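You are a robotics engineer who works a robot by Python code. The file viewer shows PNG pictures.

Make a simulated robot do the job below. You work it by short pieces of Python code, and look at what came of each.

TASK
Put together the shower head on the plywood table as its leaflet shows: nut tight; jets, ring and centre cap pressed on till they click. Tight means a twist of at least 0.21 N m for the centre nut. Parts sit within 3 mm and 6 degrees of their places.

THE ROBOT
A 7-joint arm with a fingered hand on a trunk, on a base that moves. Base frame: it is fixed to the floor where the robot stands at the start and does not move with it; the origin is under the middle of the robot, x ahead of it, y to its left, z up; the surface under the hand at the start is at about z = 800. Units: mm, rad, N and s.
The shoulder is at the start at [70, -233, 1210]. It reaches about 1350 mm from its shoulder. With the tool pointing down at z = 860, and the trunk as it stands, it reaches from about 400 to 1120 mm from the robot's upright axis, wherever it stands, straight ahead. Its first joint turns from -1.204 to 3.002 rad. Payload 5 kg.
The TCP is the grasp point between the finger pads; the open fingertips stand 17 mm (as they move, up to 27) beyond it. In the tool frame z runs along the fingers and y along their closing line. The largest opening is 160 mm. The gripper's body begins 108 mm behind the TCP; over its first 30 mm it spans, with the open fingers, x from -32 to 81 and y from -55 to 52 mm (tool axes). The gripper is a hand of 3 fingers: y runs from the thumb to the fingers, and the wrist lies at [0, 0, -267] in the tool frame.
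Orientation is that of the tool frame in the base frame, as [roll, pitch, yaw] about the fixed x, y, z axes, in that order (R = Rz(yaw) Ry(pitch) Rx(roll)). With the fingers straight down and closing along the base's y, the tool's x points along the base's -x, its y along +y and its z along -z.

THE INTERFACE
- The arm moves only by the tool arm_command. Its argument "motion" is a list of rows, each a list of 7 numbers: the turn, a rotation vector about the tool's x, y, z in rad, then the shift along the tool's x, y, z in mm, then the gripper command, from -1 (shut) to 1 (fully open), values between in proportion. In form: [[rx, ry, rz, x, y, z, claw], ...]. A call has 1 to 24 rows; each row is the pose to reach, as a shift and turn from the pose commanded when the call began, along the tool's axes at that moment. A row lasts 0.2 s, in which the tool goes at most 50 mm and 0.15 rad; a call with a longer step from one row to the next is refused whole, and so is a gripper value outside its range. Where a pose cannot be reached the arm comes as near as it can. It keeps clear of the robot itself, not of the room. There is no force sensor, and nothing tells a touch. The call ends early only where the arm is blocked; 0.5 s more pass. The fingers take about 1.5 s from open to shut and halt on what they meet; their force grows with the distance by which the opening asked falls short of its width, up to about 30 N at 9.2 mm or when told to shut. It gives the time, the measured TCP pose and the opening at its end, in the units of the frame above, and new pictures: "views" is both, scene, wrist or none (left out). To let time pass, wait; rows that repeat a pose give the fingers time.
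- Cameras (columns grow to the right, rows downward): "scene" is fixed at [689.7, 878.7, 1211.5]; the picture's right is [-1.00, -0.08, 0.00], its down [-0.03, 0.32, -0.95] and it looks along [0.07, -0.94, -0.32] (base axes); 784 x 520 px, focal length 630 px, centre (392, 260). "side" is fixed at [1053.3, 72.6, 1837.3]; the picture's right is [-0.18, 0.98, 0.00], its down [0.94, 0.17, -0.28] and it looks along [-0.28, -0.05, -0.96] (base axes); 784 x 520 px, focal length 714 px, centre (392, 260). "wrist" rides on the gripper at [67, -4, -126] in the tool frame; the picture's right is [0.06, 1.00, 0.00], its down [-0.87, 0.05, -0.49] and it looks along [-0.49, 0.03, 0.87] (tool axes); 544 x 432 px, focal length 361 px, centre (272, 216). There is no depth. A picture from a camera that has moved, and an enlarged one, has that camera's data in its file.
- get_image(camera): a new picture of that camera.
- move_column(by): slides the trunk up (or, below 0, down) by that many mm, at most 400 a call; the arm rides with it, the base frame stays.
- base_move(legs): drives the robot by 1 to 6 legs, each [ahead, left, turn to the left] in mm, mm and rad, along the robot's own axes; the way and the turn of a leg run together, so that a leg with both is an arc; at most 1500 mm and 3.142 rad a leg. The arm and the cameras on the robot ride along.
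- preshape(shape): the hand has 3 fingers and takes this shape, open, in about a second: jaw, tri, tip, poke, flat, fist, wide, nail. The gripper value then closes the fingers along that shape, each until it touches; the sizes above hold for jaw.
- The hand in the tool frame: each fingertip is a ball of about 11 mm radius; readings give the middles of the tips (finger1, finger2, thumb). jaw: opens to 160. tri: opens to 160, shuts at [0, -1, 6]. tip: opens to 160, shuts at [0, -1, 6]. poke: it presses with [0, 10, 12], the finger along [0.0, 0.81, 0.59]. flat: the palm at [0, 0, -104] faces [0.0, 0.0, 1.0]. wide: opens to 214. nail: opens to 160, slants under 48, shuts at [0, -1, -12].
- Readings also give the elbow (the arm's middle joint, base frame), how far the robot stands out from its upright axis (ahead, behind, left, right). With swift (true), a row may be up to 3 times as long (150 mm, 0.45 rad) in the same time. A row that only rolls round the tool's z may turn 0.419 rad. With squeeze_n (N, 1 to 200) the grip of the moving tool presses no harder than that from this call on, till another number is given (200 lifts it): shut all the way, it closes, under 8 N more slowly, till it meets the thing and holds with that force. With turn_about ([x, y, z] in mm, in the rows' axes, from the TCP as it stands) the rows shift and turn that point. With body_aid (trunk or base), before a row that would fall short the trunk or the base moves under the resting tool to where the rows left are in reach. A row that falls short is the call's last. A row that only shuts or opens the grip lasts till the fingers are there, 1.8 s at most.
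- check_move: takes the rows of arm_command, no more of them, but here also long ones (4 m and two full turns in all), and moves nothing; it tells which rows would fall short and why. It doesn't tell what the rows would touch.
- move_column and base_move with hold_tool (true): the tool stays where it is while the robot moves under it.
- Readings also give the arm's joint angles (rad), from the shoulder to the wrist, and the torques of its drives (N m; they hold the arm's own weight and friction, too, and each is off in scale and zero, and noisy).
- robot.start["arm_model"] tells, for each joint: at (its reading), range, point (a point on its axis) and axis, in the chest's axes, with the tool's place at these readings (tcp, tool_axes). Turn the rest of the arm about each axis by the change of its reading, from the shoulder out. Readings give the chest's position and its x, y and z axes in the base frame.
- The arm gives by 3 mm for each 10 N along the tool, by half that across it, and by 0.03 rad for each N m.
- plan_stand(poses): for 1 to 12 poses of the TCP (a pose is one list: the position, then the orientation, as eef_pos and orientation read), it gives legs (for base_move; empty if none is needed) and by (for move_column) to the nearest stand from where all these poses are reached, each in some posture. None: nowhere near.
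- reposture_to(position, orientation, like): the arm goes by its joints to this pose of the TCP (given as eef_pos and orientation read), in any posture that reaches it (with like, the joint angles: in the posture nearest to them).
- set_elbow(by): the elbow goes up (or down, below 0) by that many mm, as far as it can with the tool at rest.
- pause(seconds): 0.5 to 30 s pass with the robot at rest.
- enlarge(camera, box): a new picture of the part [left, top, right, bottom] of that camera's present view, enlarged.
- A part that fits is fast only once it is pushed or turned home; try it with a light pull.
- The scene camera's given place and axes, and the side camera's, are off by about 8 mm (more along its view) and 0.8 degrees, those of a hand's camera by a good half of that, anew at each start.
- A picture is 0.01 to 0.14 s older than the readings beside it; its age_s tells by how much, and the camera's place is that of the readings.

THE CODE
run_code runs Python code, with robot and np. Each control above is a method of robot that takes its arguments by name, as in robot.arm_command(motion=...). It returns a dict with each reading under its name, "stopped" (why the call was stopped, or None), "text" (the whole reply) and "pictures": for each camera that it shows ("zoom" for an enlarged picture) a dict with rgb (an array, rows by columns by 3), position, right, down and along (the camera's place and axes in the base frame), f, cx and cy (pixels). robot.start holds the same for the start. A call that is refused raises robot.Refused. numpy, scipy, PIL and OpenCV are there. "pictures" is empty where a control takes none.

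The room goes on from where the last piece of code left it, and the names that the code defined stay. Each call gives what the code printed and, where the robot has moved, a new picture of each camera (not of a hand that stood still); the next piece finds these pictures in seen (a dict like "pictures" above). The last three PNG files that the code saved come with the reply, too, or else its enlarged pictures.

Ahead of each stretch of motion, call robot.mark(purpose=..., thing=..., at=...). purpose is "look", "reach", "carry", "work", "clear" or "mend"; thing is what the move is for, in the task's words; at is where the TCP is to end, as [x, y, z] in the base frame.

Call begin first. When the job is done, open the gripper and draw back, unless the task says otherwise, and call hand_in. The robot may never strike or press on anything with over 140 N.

Request:
begin()

```text
The code runs in /workdir/runs/start0.
clock: 0.0
eef_pos: [683.8, 116.9, 1157.9]
orientation: [3.141, -0.002, -3.141]
grip_width: 160.0
shape: jaw
fingertips: [[14.9, 89.4, 7.5], [-15.8, 90.4, 6.5], [0.0, -91.6, 5.4]]
joint angles: [2.178, 0.173, -1.731, 1.674, -1.461, 0.585, 1.485]
joint torques: [37.17, 2.55, 18.69, -8.29, 0.38, 0.69, 0.53]
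elbow: [533.9, -290.6, 1524.7]
trunk travel left (down, up): [-600.0, 340.0]
robot x, y, heading: [0.5, -0.4, -0.004]
stands out: [740.0, 280.0, 280.0, 368.0]
chest position: [5.9, -2.2, 1210.0]
chest axes: [[1.0, 0.0, -0.0045], [0.0, 1.0, 0.0017], [0.0045, -0.0017, 1.0]]
at 0 s; pictures: scene, wrist, side
```

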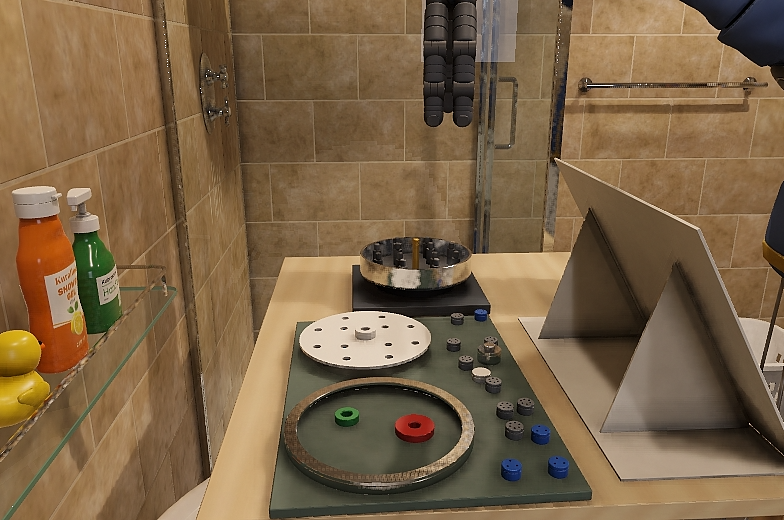

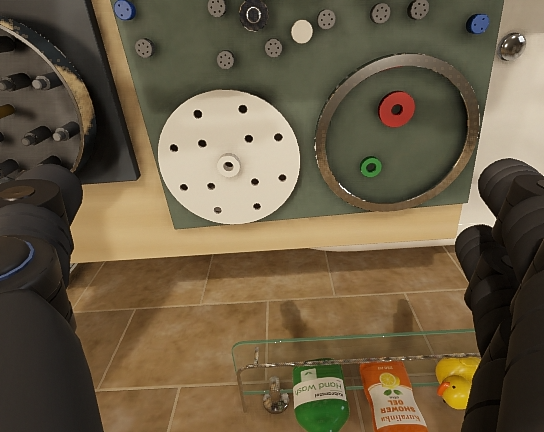

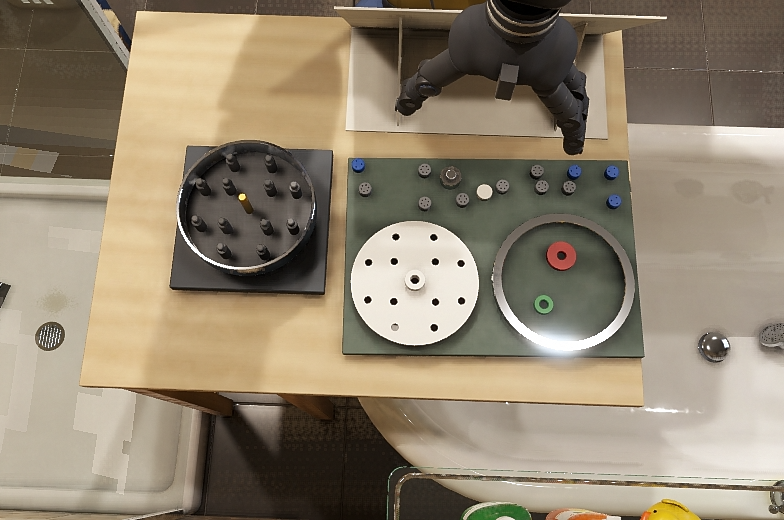

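```python
print(robot.start.keys())
print(robot.start['arm_model'])
for k,v in robot.start['pictures'].items():
    print(k,{a:b for a,b in v.items() if a!='rgb'})
from PIL import Image
def zoom(cam, box, name=None):
    r=robot.enlarge(camera=cam, box=box)
    p=r['pictures']['zoom']
    if name: Image.fromarray(p['rgb']).save(name)
    return p
z1=zoom('side',[160,130,340,300],'a.png')
z2=zoom('side',[335,140,655,370],'b.png')
z3=zoom('scene',[260,220,620,520],'c.png')
print({a:b for a,b in z1.items() if a!='rgb'}, z1['rgb'].shape)
```

```text
dict_keys(['stopped', 'text', 'clock', 'eef_pos', 'orientation', 'grip_width', 'shape', 'fingertips', 'joint angles', 'joint torques', 'elbow', 'trunk travel left (down, up)', 'robot x, y, heading', 'stands out', 'chest position', 'chest axes', 'pictures', 'arm_model'])
{'at': [2.1773, 0.17261, -1.73049, 1.67395, -1.46084, 0.58469, 1.48545], 'range': [[-1.15192, 2.96706], [-0.40143, 2.56563], [-2.56563, 2.56563], [0.03491, 2.51327], [-1.46608, 1.46608], [-2.00713, 2.00713], [-3.00197, 3.00197]], 'point': [[64.5, -143.2, 1.1], [64.5, -231.2, 1.2], [200.4, -259.9, 96.5], [526.3, -290.4, 317.5], [619.3, 124.8, 299.3], [671.8, 120.1, 221.2], [672.2, 120.0, 166.2]], 'axis': [[0.0, -1.0, 0.0017], [0.5738, -0.0014, -0.819], [0.8068, -0.1708, 0.5655], [-0.5441, 0.1581, 0.824], [0.8263, -0.0698, 0.559], [0.0852, 0.9964, -0.0016], [0.0082, -0.0023, -1.0]], 'slides': [False, False, False, False, False, False, False], 'tcp': [674.0, 119.5, -45.6], 'tool_axes': [[-1.0, -0.0001, -0.0082], [0.0, 1.0, -0.0023], [0.0082, -0.0023, -1.0]]}
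scene {'position': array([ 689.7,  878.7, 1211.5]), 'right': array([-0.9969, -0.0788,  0.    ]), 'down': array([-0.0255,  0.3219, -0.9464]), 'along': array([ 0.0746, -0.9435, -0.3229]), 'f': 630.4, 'cx': 392.0, 'cy': 260.0, 'age_s': 0.028}
wrist {'position': array([ 617. ,  110.3, 1283.3]), 'right': array([-6.190e-02,  9.981e-01,  4.000e-04]), 'down': array([0.8699, 0.0538, 0.4904]), 'along': array([ 0.4894,  0.0307, -0.8715]), 'f': 360.8, 'cx': 272.0, 'cy': 216.0, 'age_s': 0.046}
side {'position': array([1053.3,   72.6, 1837.3]), 'right': array([-0.1773,  0.9842,  0.    ]), 'down': array([ 0.9447,  0.1702, -0.2803]), 'along': array([-0.2759, -0.0497, -0.9599]), 'f': 714.3, 'cx': 392.0, 'cy': 260.0, 'age_s': 0.039}
{'position': array([1053.3,   72.6, 1837.3]), 'right': array([-0.1773,  0.9842,  0.    ]), 'down': array([ 0.9447,  0.1702, -0.2803]), 'along': array([-0.2759, -0.0497, -0.9599]), 'f': 2185.1, 'cx': 826.4, 'cy': 397.6, 'age_s': 0.039} (520, 784, 3)
at 0 s; pictures: a.png, b.png, c.png
```

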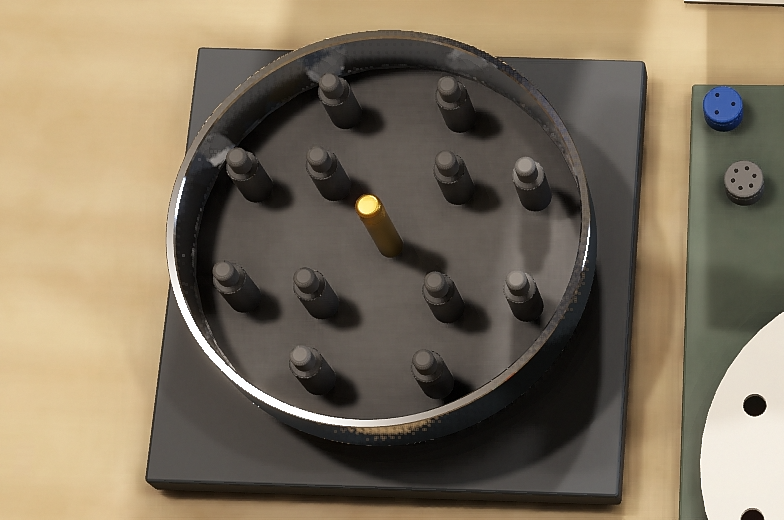

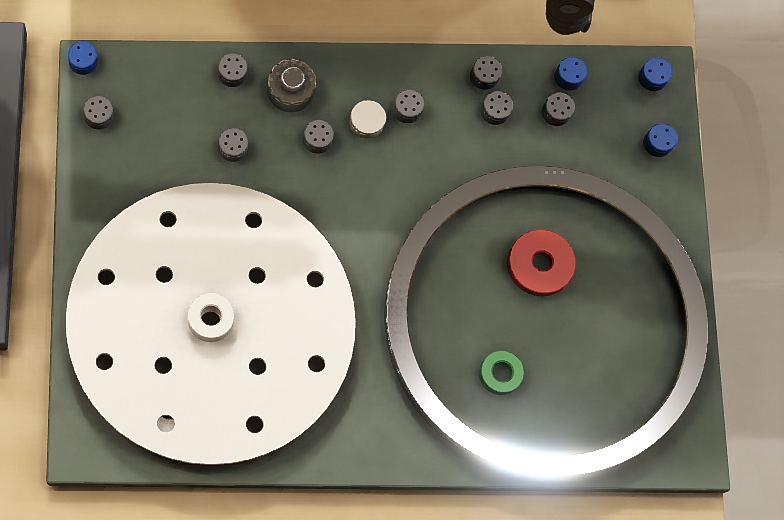

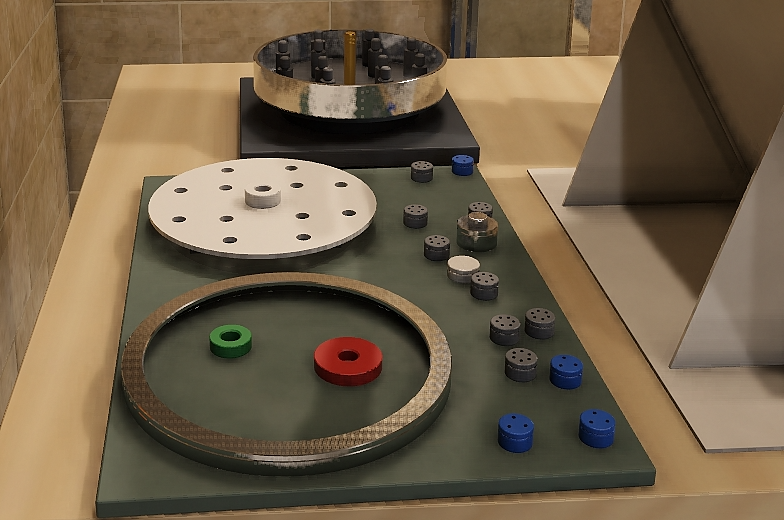

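```python
from scipy.spatial.transform import Rotation as Rot
import cv2
P0=robot.start['pictures']
def ray(p,u,v):
    d=np.array(p['along'])+np.array(p['right'])*(u-p['cx'])/p['f']+np.array(p['down'])*(v-p['cy'])/p['f']
    return np.array(p['position'],float), d/np.linalg.norm(d)
def onz(p,u,v,z):
    o,d=ray(p,u,v); return o+d*(z-o[2])/d[2]
def proj(p,X):
    X=np.asarray(X,float)-np.array(p['position'])
    z=X@np.array(p['along'])
    return np.stack([p['cx']+p['f']*(X@np.array(p['right']))/z, p['cy']+p['f']*(X@np.array(p['down']))/z],-1)
def tri(*obs):
    A=np.zeros((3,3));b=np.zeros(3);rs=[]
    for p,u,v in obs:
        o,d=ray(p,u,v);M=np.eye(3)-np.outer(d,d);A+=M;b+=M@o;rs.append((o,M))
    X=np.linalg.solve(A,b)
    return X,[round(float(np.linalg.norm(M@(X-o))),1) for o,M in rs]
np.set_printoptions(precision=2,suppress=True,linewidth=160)
S,C,W=P0['side'],P0['scene'],P0['wrist']
print('board top -y',tri((S,335,7),(C,556,158)))
print('board top +y',tri((S,667,18),(C,701,230)))
print('base corner -y',tri((S,346,130),(C,518,318)))
print('base corner +y',tri((S,608,139),(C,620,480)))
print('mat',tri((S,343,354),(C,297,323),(W,174,228)), tri((S,644,357),(C,270,512)),tri((S,629,160),(C,591,492)))
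print('stud',tri((z1,368,204),(z3,350,32)))
print('red',tri((z2,542,260),(z3,348,354),(W,397,108)))
print('green',tri((z2,502,371),(z3,230,337),(W,371,167)))
print('hub',tri((z2,210,315),(z3,263,188),(W,229,166)))
print('cap',tri((z2,368,117),(z3,463,262),(W,302,32)))
z4=zoom('scene',[500,140,784,500],'a.png')
z5=zoom('side',[330,0,680,150],'b.png')
```

```text
board top -y (array([ 512.57,  -99.55, 1050.19]), [3.9, 3.9])
board top +y (array([ 455.77,  317.2 , 1056.18]), [1.9, 1.9])
base corner -y (array([552.91, -93.58, 784.84]), [4.5, 4.5])
base corner +y (array([496.19, 323.5 , 791.43]), [3.6, 3.6])
mat (array([913.02, -24.26, 797.66]), [5.4, 4.8, 6.6]) (array([837.91, 407.23, 799.37]), [3.4, 3.4]) (array([532.81, 357.05, 801.67]), [4.3, 4.3])
stud (array([ 728.92, -202.73,  884.84]), [3.8, 3.8])
red (array([710.45, 272.33, 813.96]), [6.2, 3.0, 4.3])
green (array([790.26, 255.52, 812.83]), [6.7, 3.3, 5.3])
hub (array([792.3 ,  61.91, 831.14]), [6.3, 3.4, 5.9])
cap (array([630.91, 143.61, 812.81]), [5.8, 2.3, 4.2])
at 0 s; pictures: a.png, b.png
```

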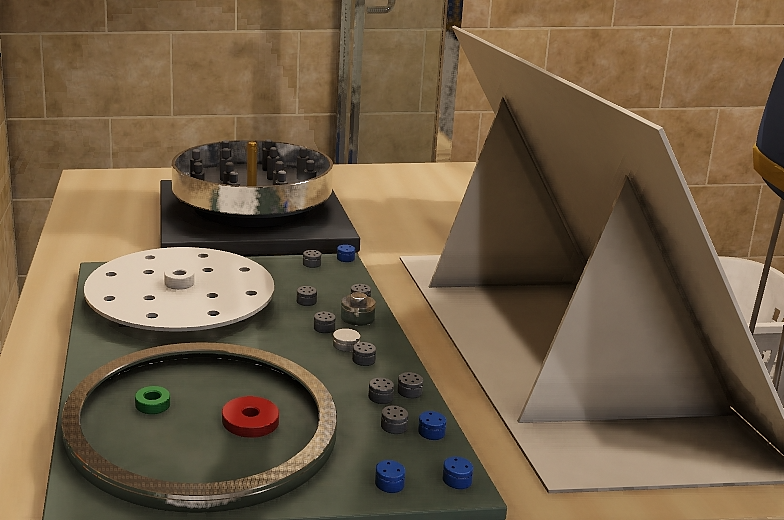

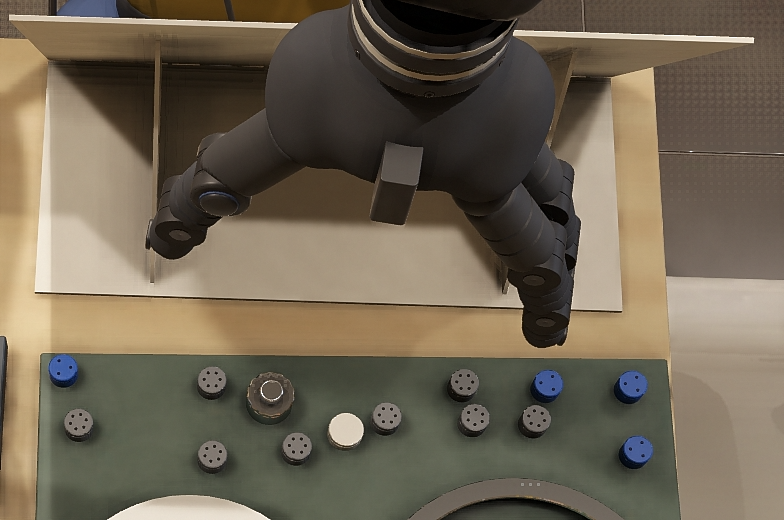

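```python
from scipy.spatial.transform import Slerp
def Rof(o): return Rot.from_euler('xyz',o).as_matrix()
def Rdown(yaw=0.,pitch=0.):
    # tool down; yaw about base z (deg), pitch about the hand's closing line (deg; + points the fingers ahead)
    return Rot.from_euler('z',yaw,degrees=True).as_matrix()@Rot.from_euler('y',-pitch,degrees=True).as_matrix()@np.diag([-1.,1,-1])
st={'p':np.array(robot.start['eef_pos'],float),'R':Rof(robot.start['orientation']),'g':1.0,'last':robot.start}
def mkrows(poses):
    rows=[]
    for p,R,g in poses:
        rows.append([*Rot.from_matrix(st['R'].T@R).as_rotvec(),*(st['R'].T@(np.asarray(p,float)-st['p'])),float(np.clip(g,-1,1))])
    return [[float(x) for x in r] for r in rows]
def line(p,R=None,g=None,step=40,rstep=0.13,frm=None,n=None):
    p0,R0,g0=frm if frm else (st['p'],st['R'],st['g'])
    p=np.asarray(p,float);R=R0 if R is None else R;g=g0 if g is None else g
    rv=Rot.from_matrix(R0.T@R).as_rotvec()
    if n is None: n=max(1,int(np.ceil(max(np.linalg.norm(p-p0)/step,np.linalg.norm(rv)/rstep)-1e-6)))
    return [(p0+(p-p0)*t,R0@Rot.from_rotvec(rv*t).as_matrix(),g0+(g-g0)*t) for t in np.arange(1,n+1)/n]
for tgt,R in [([360,95,1230],Rdown(8,0)),([330,90,1200],Rdown(8,0)),([380,95,1230],Rdown(8,-10)),([400,95,1250],Rdown(8,-10))]:
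    r=robot.check_move(motion=mkrows(line(tgt,R)))
    print(tgt,r['text'])
```

```text
[360, 95, 1230] every row is in reach
fingertips at the last pose, as now bent (base frame): [[332.0, 182.0, 1223.0], [362.0, 186.0, 1223.0], [372.0, 4.0, 1225.0]]
[330, 90, 1200] every row is in reach
fingertips at the last pose, as now bent (base frame): [[302.0, 177.0, 1193.0], [332.0, 181.0, 1193.0], [342.0, -1.0, 1195.0]]
[380, 95, 1230] every row is in reach
fingertips at the last pose, as now bent (base frame): [[351.0, 182.0, 1226.0], [380.0, 186.0, 1221.0], [391.0, 4.0, 1225.0]]
[400, 95, 1250] every row is in reach
fingertips at the last pose, as now bent (base frame): [[371.0, 182.0, 1246.0], [400.0, 186.0, 1241.0], [411.0, 4.0, 1245.0]]
at 0 s; pictures: scene, wrist, side
```

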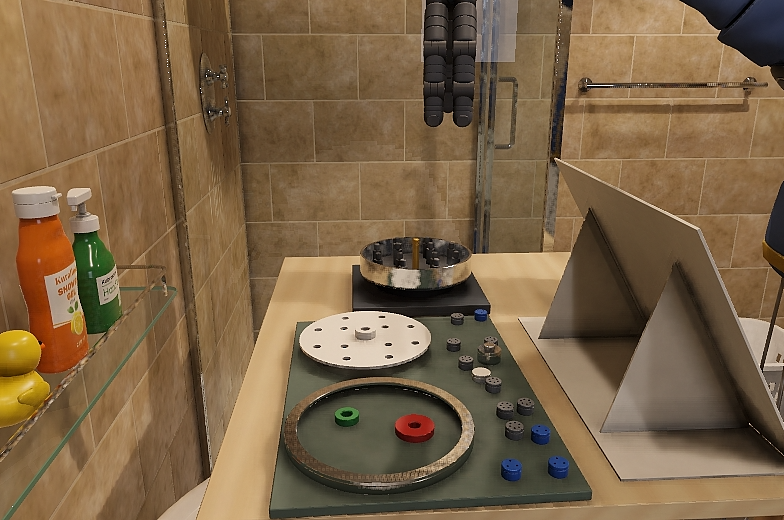

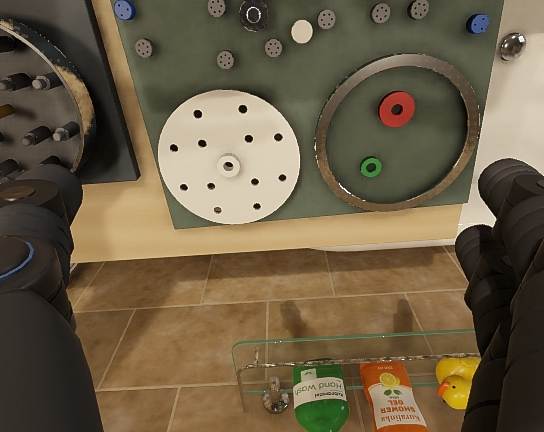

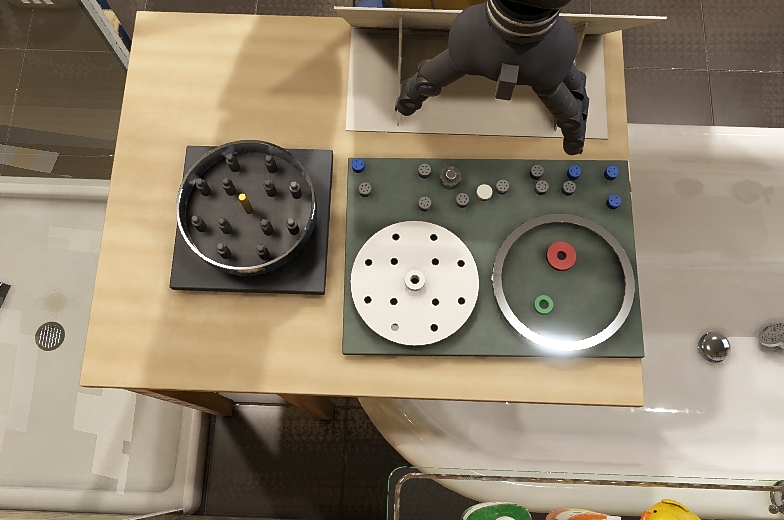

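```python
def mosaic(cam,k=4):
    # full high-resolution picture of a camera, from enlargements
    base=robot.get_image(camera=cam)['pictures'][cam]
    H,Wd=base['rgb'].shape[:2]
    out=np.zeros((H*k,Wd*k,3),np.uint8)
    for i in range(k):
        for j in range(k):
            z=robot.enlarge(camera=cam,box=[j*Wd/k,i*H/k,(j+1)*Wd/k,(i+1)*H/k])['pictures']['zoom']
            s=base['f']*k/z['f']
            M=np.array([[s,0,base['cx']*k-s*z['cx']+0.5*s-0.5],[0,s,base['cy']*k-s*z['cy']+0.5*s-0.5]])
            t=cv2.warpAffine(z['rgb'],M,(Wd*k,H*k),flags=cv2.INTER_LINEAR,borderMode=cv2.BORDER_REPLICATE)
            out[i*H:(i+1)*H,j*Wd:(j+1)*Wd]=t[i*H:(i+1)*H,j*Wd:(j+1)*Wd]
    d=dict(base);d['rgb']=out;d['f']=base['f']*k;d['cx']=base['cx']*k;d['cy']=base['cy']*k
    return d
import time
t=time.time()
z=robot.enlarge(camera='wrist',box=[100,0,236,108])['pictures']['zoom'];print(time.time()-t,z['rgb'].shape,z['f'],z['cx'],z['cy'])
MW0=mosaic('wrist');MS0=mosaic('side');MC0=mosaic('scene');print(time.time()-t)
Image.fromarray(MW0['rgb'][:1000]).save('a.png')
Image.fromarray(MC0['rgb'][880:,1000:2450]).save('b.png')
Image.fromarray(MS0['rgb'][520:1480,640:2640]).save('c.png')
```

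```text
0.8790967464447021 (432, 544, 3) 1443.2 688.0 864.0
60.77768421173096
at 0 s; pictures: b.png, c.png
```

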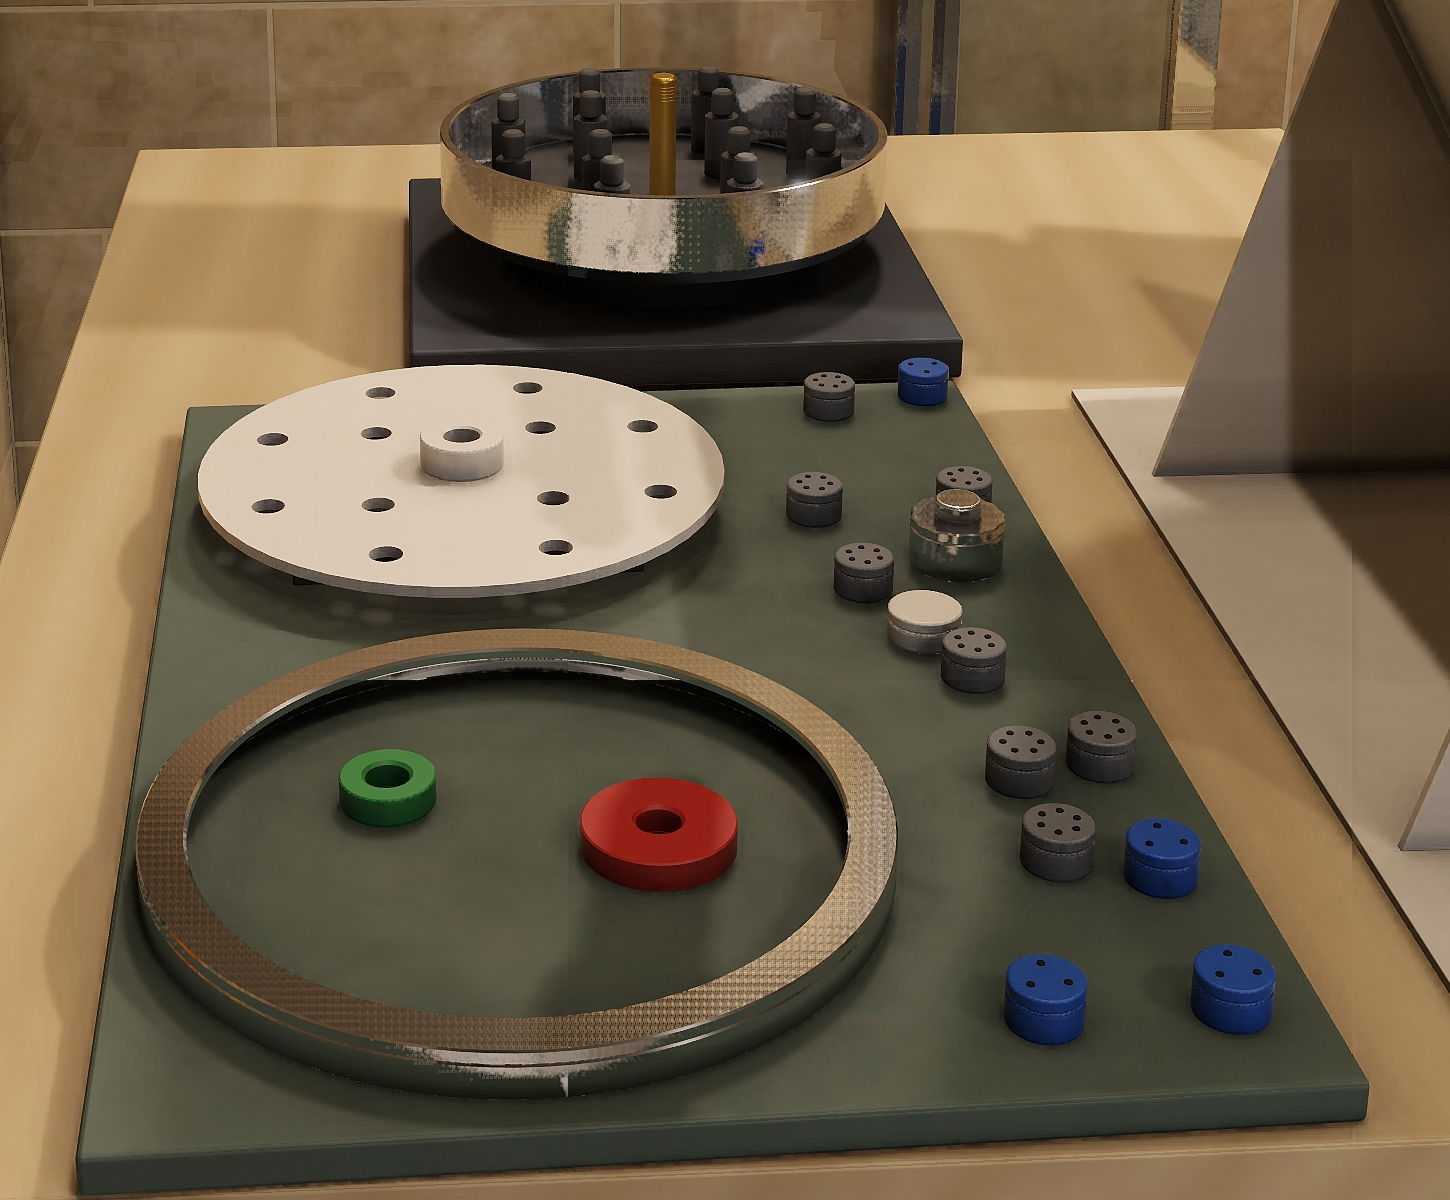

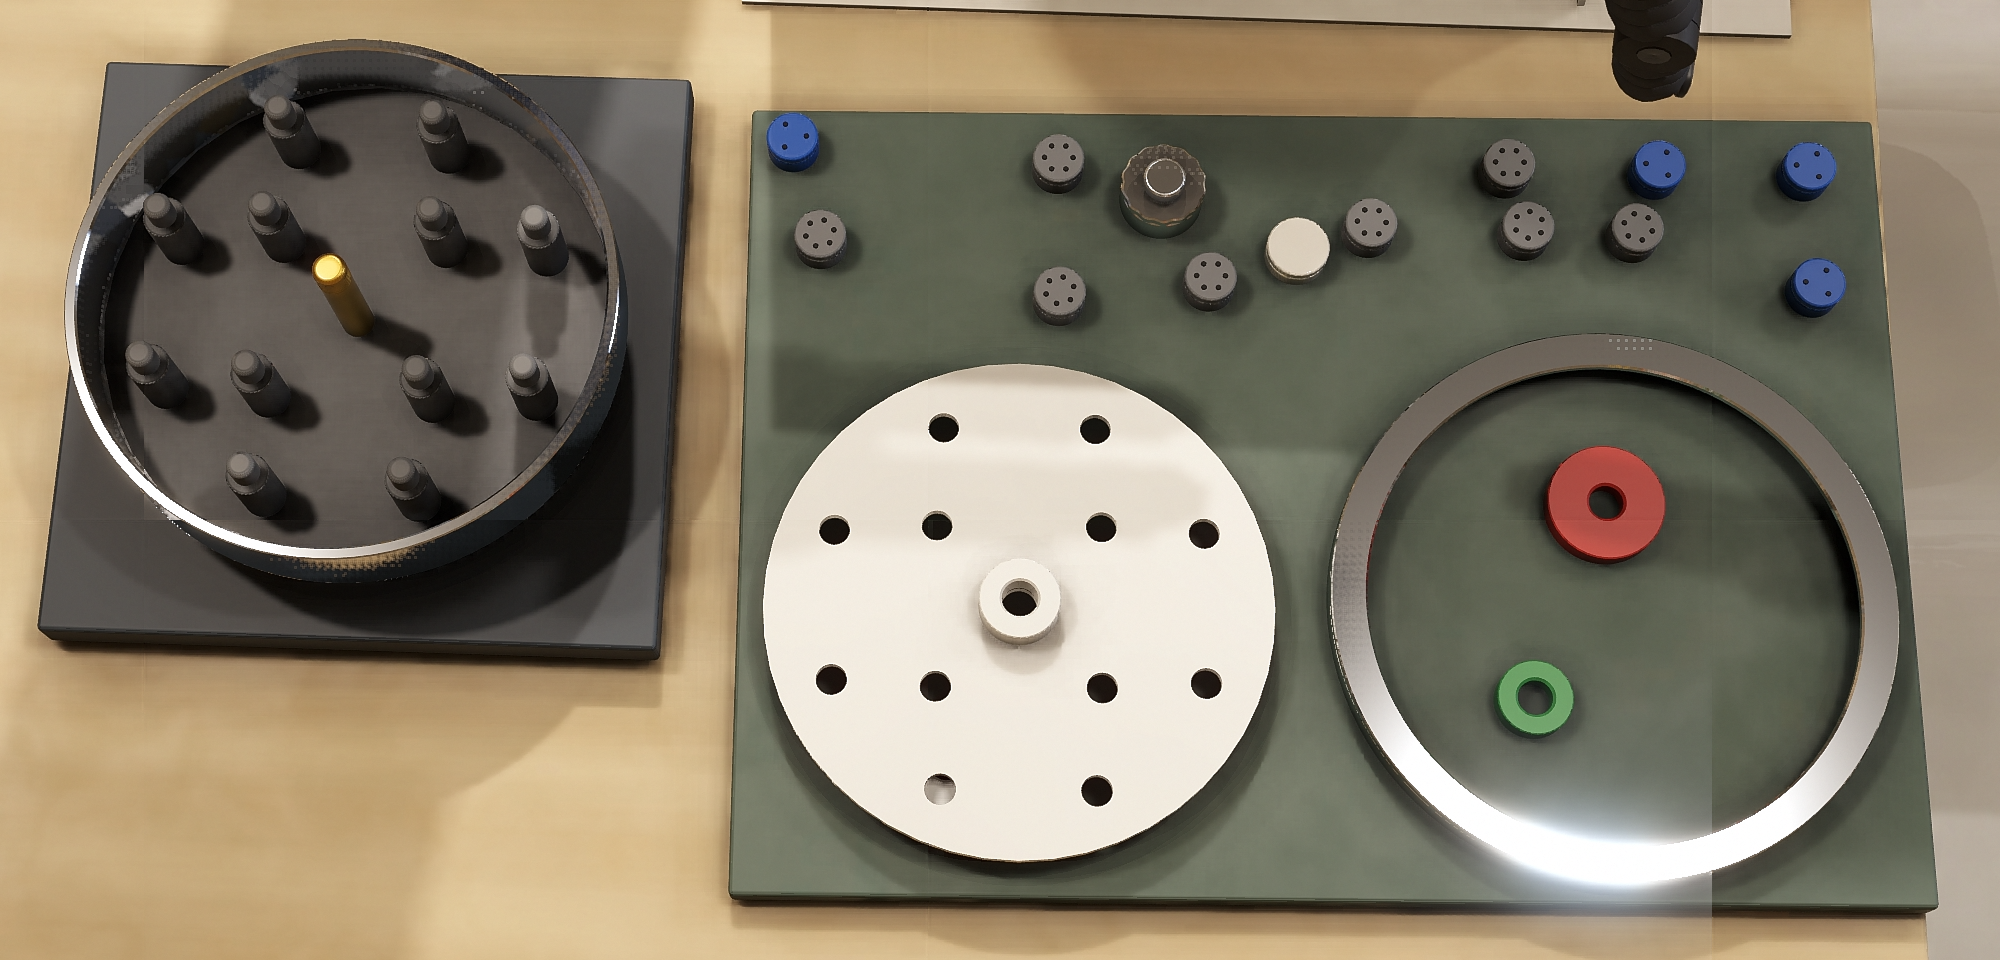

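```python
log=[]
def run(poses,views=None,**kw):
    r=None
    for i in range(0,len(poses),24):
        ch=poses[i:i+24]
        a=dict(motion=mkrows(ch),**kw)
        if views and i+24>=len(poses): a['views']=views
        r=robot.arm_command(**a)
        st['last']=r
        if r['stopped']:
            print('STOPPED',r['stopped'],r['text'])
            st['p']=np.array(r['eef_pos'],float);st['R']=Rof(r['orientation']);st['g']=ch[-1][2]
            break
        st['p'],st['R'],st['g']=np.array(ch[-1][0],float),ch[-1][1],ch[-1][2]
    rep(r);return r
def rep(r):
    e=np.array(r['eef_pos'])-st['p'];er=Rot.from_matrix(Rof(r['orientation'])@st['R'].T).as_rotvec()
    log.append((st['p'].copy(),st['R'].copy(),st['g'],{k:v for k,v in r.items() if k!='pictures'}))
    print('t',r['clock'],'pos',r['eef_pos'],'err',e,'rerr(mrad)',er*1000,'w',r['grip_width'])
def ease(p,R=None,g=None,step=45,rstep=0.14,frm=None):
    p0,R0,g0=frm if frm else (st['p'],st['R'],st['g'])
    p=np.asarray(p,float);R=R0 if R is None else R;g=g0 if g is None else g
    rv=Rot.from_matrix(R0.T@R).as_rotvec()
    n=max(2,int(np.ceil(1.5*max(np.linalg.norm(p-p0)/step,np.linalg.norm(rv)/rstep))))
    ts=np.arange(1,n+1)/n;ts=3*ts**2-2*ts**3
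    return [(p0+(p-p0)*t,R0@Rot.from_rotvec(rv*t).as_matrix(),g0+(g-g0)*t) for t in ts]
robot.mark(purpose='look',thing='leaflet',at=[345,90,1215])
r=run(ease([345,90,1215],Rdown(4,0)),views='wrist')
print(r['text'])
```

```text
t 3.5 pos [344.3, 91.8, 1214.2] err [-0.7  1.8 -0.8] rerr(mrad) [-1.66  0.89 -5.22] w 160.1
clock: 3.5
eef_pos: [344.3, 91.8, 1214.2]
orientation: [-3.14, -0.001, -3.077]
grip_width: 160.1
shape: jaw
fingertips: [[14.9, 90.9, 5.6], [-15.2, 90.2, 5.7], [0.0, -91.6, 5.4]]
joint angles: [2.466, 0.271, -1.464, 2.297, -1.119, 0.838, 2.215]
joint torques: [23.9, 0.23, 11.28, -12.14, 0.11, 0.59, 0.39]
elbow: [409.7, -346.9, 1642.7]
joints allow a turn about the tool's z of: [0.698, -5.236]
trunk travel left (down, up): [-600.0, 340.0]
robot x, y, heading: [0.5, -0.4, -0.004]
stands out: [512.0, 280.0, 280.0, 437.0]
chest position: [3.9, -2.8, 1207.6]
chest axes: [[1.0, 0.0, -0.0029], [0.0, 1.0, 0.002], [0.0029, -0.002, 1.0]]
at 3 s; pictures: scene, wrist, side
```

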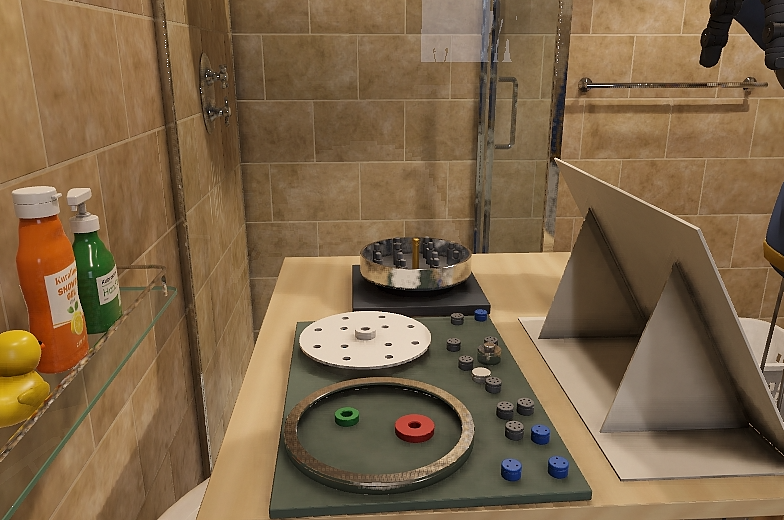

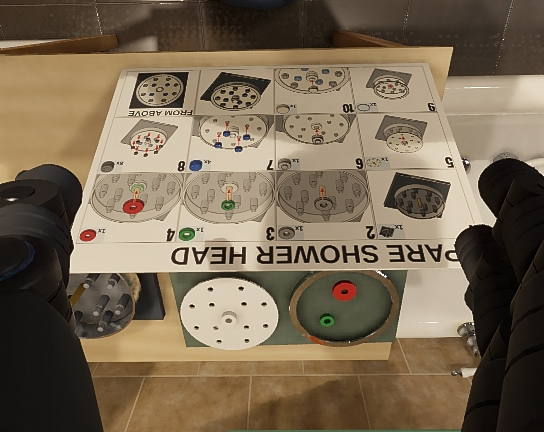

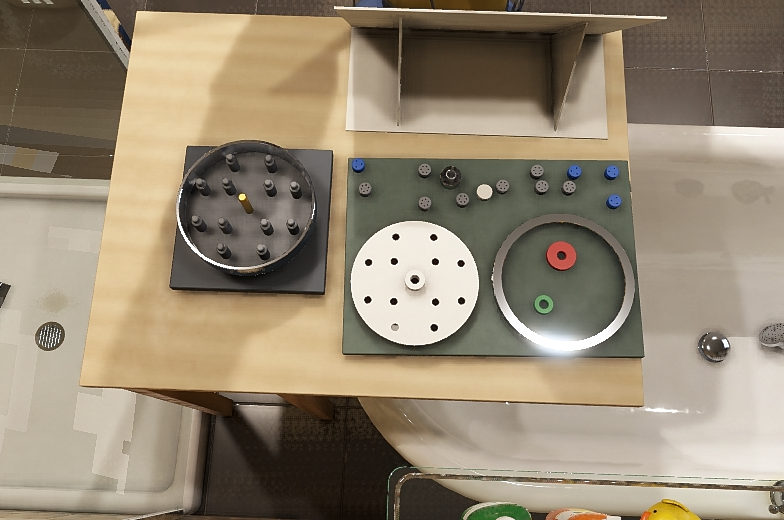

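```python
MW1=mosaic('wrist',6)
src=np.float32([[500,268],[68,273],[122,67],[429,63]])*6
Hm=cv2.getPerspectiveTransform(src,np.float32([[0,0],[2520,0],[2520,1780],[0,1780]]))
leaf=cv2.warpPerspective(MW1['rgb'],Hm,(2520,1780),flags=cv2.INTER_CUBIC)
Image.fromarray(leaf).resize((1800,1271)).save('a.png')
Image.fromarray(leaf[:700]).save('b.png')
```

```text
at 3 s; pictures: a.png
```

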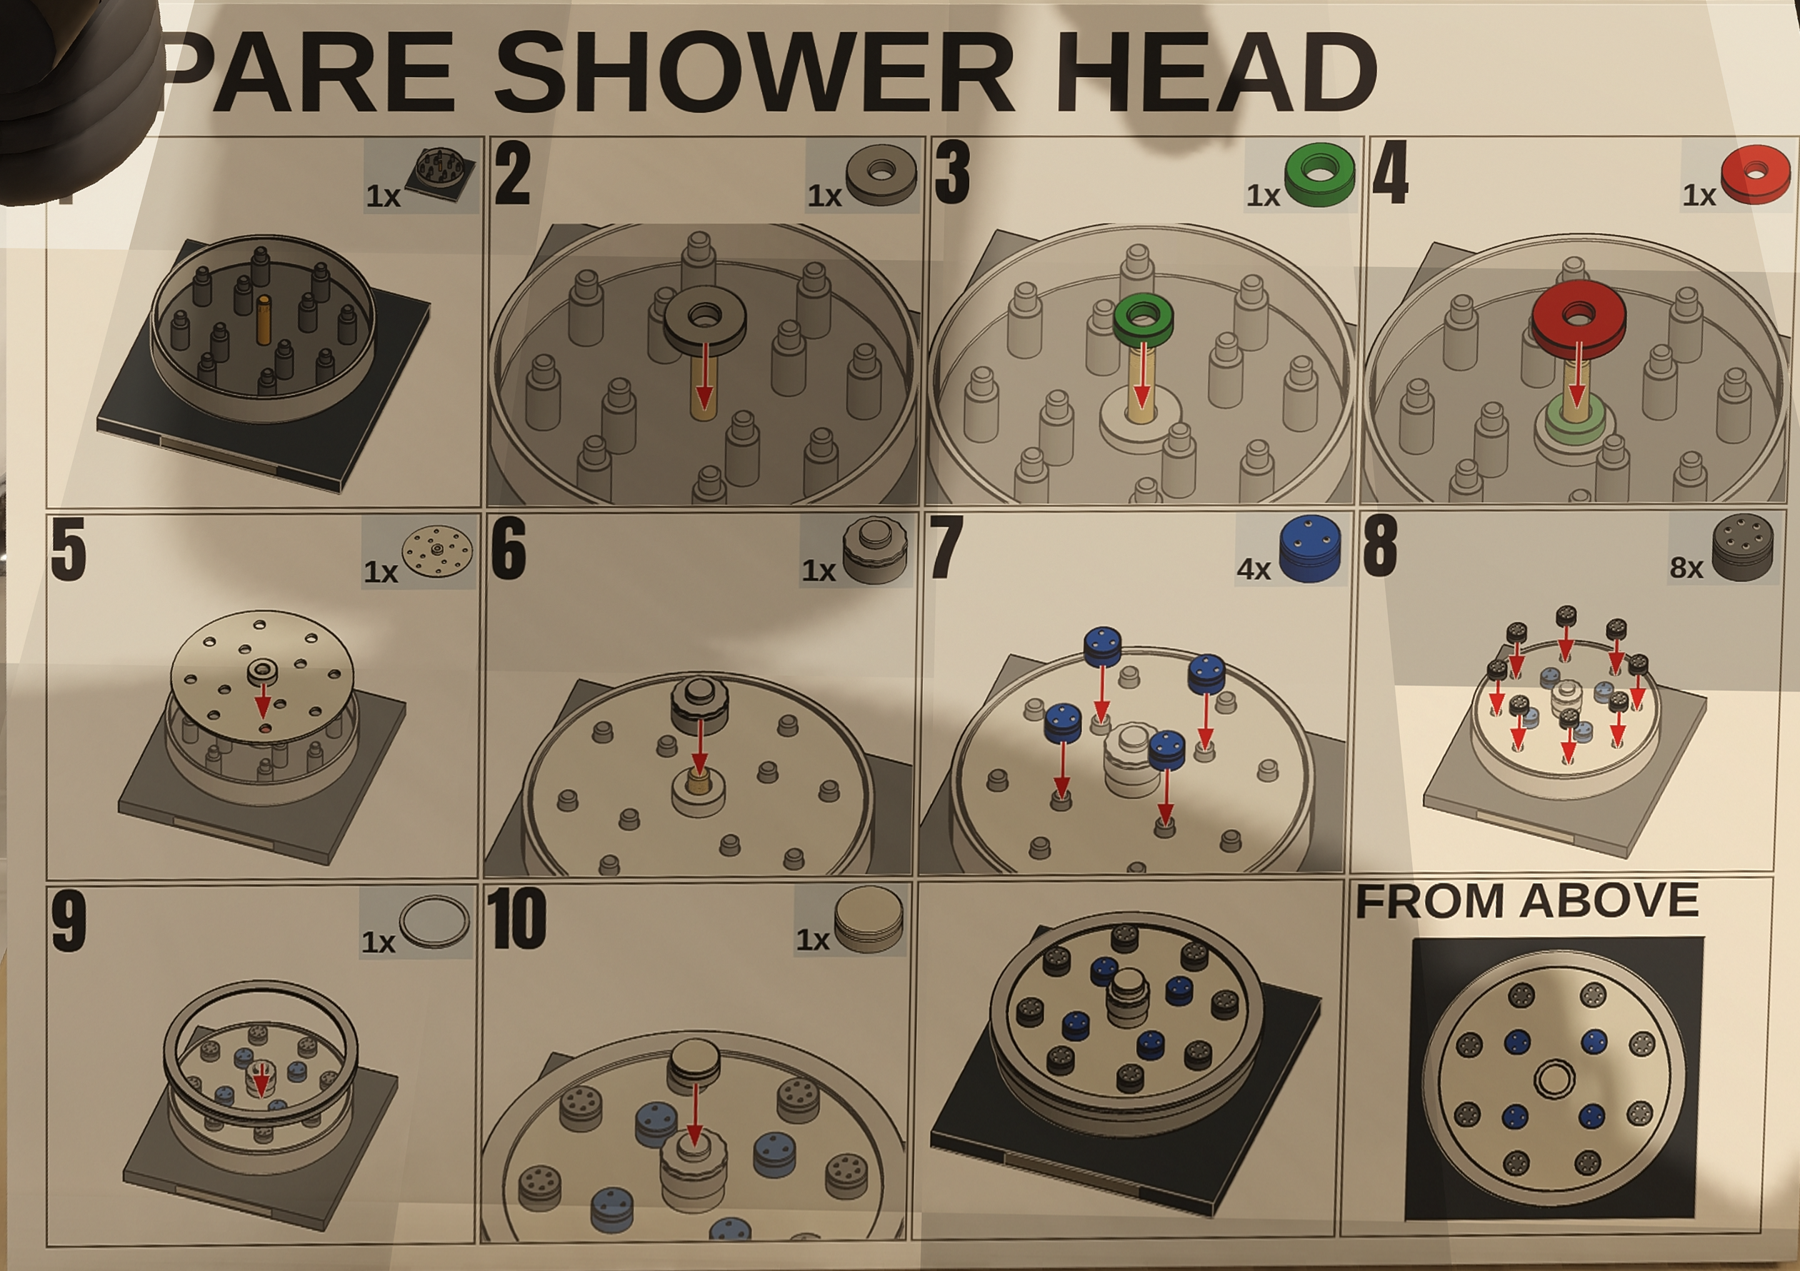

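```python
za=zoom('side',[345,260,475,350],'a.png')
zb=zoom('scene',[295,300,435,390],'b.png')
Image.fromarray(MW1['rgb'][265*6:365*6,60*6:410*6]).save('c.png')
```

```text
at 3 s; pictures: a.png, b.png
```

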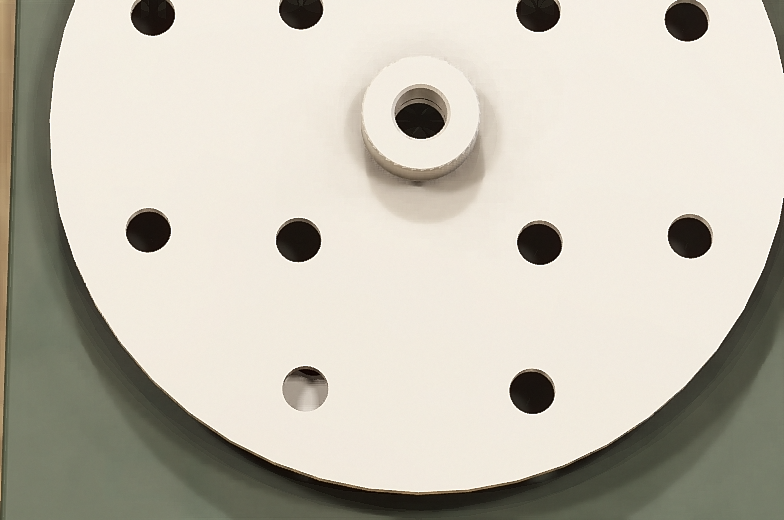

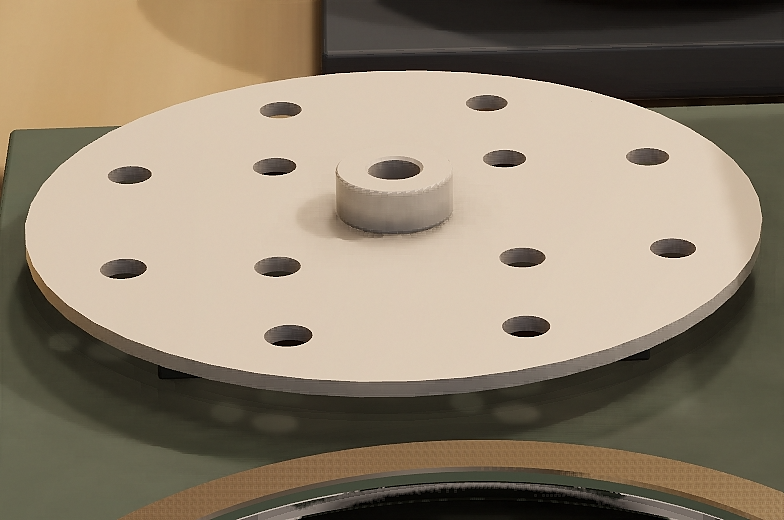

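```python
from scipy.optimize import least_squares
from scipy import ndimage as ndi
def rect(p,X,half=15,res=0.1,hy=None):
    # top view of the plane z=X[2]; columns = +y, rows = +x (as the side camera sees it)
    hy=half if hy is None else hy
    a=np.arange(-half,half+1e-6,res);b=np.arange(-hy,hy+1e-6,res)
    G=np.stack(np.broadcast_arrays(X[0]+a[:,None],X[1]+b[None,:],X[2]),-1)
    uv=proj(p,G)-0.5
    return cv2.remap(p['rgb'],uv[...,0].astype('f4'),uv[...,1].astype('f4'),cv2.INTER_CUBIC)
def samp(p,G):
    uv=proj(p,G)-0.5
    im=p['rgb']
    return np.stack([ndi.map_coordinates(im[...,c],[uv[...,1],uv[...,0]],order=1,output=float) for c in range(3)],-1)
def circ(p,X,r,rng=1.5,sign=0,ang=(0,360),fixr=False,it=3,n=90,ret=False):
    X=np.array(X,float)
    for k in range(it):
        th=np.radians(np.linspace(*ang,n,endpoint=False));rr=np.arange(max(0.2,r-rng),r+rng,0.04)
        G=np.stack(np.broadcast_arrays(X[0]+np.cos(th)[:,None]*rr,X[1]+np.sin(th)[:,None]*rr,X[2]),-1)
        I=samp(p,G)
        d=ndi.gaussian_filter1d(I,3,axis=1,order=1,mode='nearest')
        s=np.linalg.norm(d,axis=-1) if sign==0 else sign*d.sum(-1)
        j=s.argmax(1);E=G[np.arange(n),j,:2]
        f=lambda q:np.linalg.norm(E-q[:2],axis=1)-(r if fixr else q[2])
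        q=least_squares(f,[X[0],X[1],r],loss='cauchy',f_scale=0.12).x
        res=f(q);X[:2]=q[:2];r=r if fixr else q[2];rng=max(0.6,rng*0.6)
    if ret: return X,r,float(np.median(abs(res))),E
    return X,r,float(np.median(abs(res)))
def sheet(ims,cols,name):
    h=max(i.shape[0] for i in ims);w=max(i.shape[1] for i in ims);rows=-(-len(ims)//cols)
    o=np.zeros((rows*(h+2),cols*(w+2),3),np.uint8)
    for k,i in enumerate(ims):
        o[k//cols*(h+2):k//cols*(h+2)+i.shape[0],k%cols*(w+2):k%cols*(w+2)+i.shape[1]]=i
    Image.fromarray(o).save(name)
V={'S':MS0,'C':MC0,'W0':MW0,'W1':MW1}
sheet([rect(V[k],[790,65,820],110,0.3) for k in V],2,'a.png')
for k,rr in (('W0',robot.start),('W1',st['last'])):
    R=Rof(rr['orientation']);p=V[k]
    print(R.T@(p['position']-np.array(rr['eef_pos'])),R.T@p['right']*1000,R.T@p['along']*1000)
```

```text
[  67.05   -6.49 -125.27] [ 61.31 998.14   0.31] [-491.16   29.89  870.54]
[  66.87   -6.41 -126.22] [ 62.01 998.08  -2.93] [-491.64   33.07  870.16]
at 3 s; pictures: a.png
```

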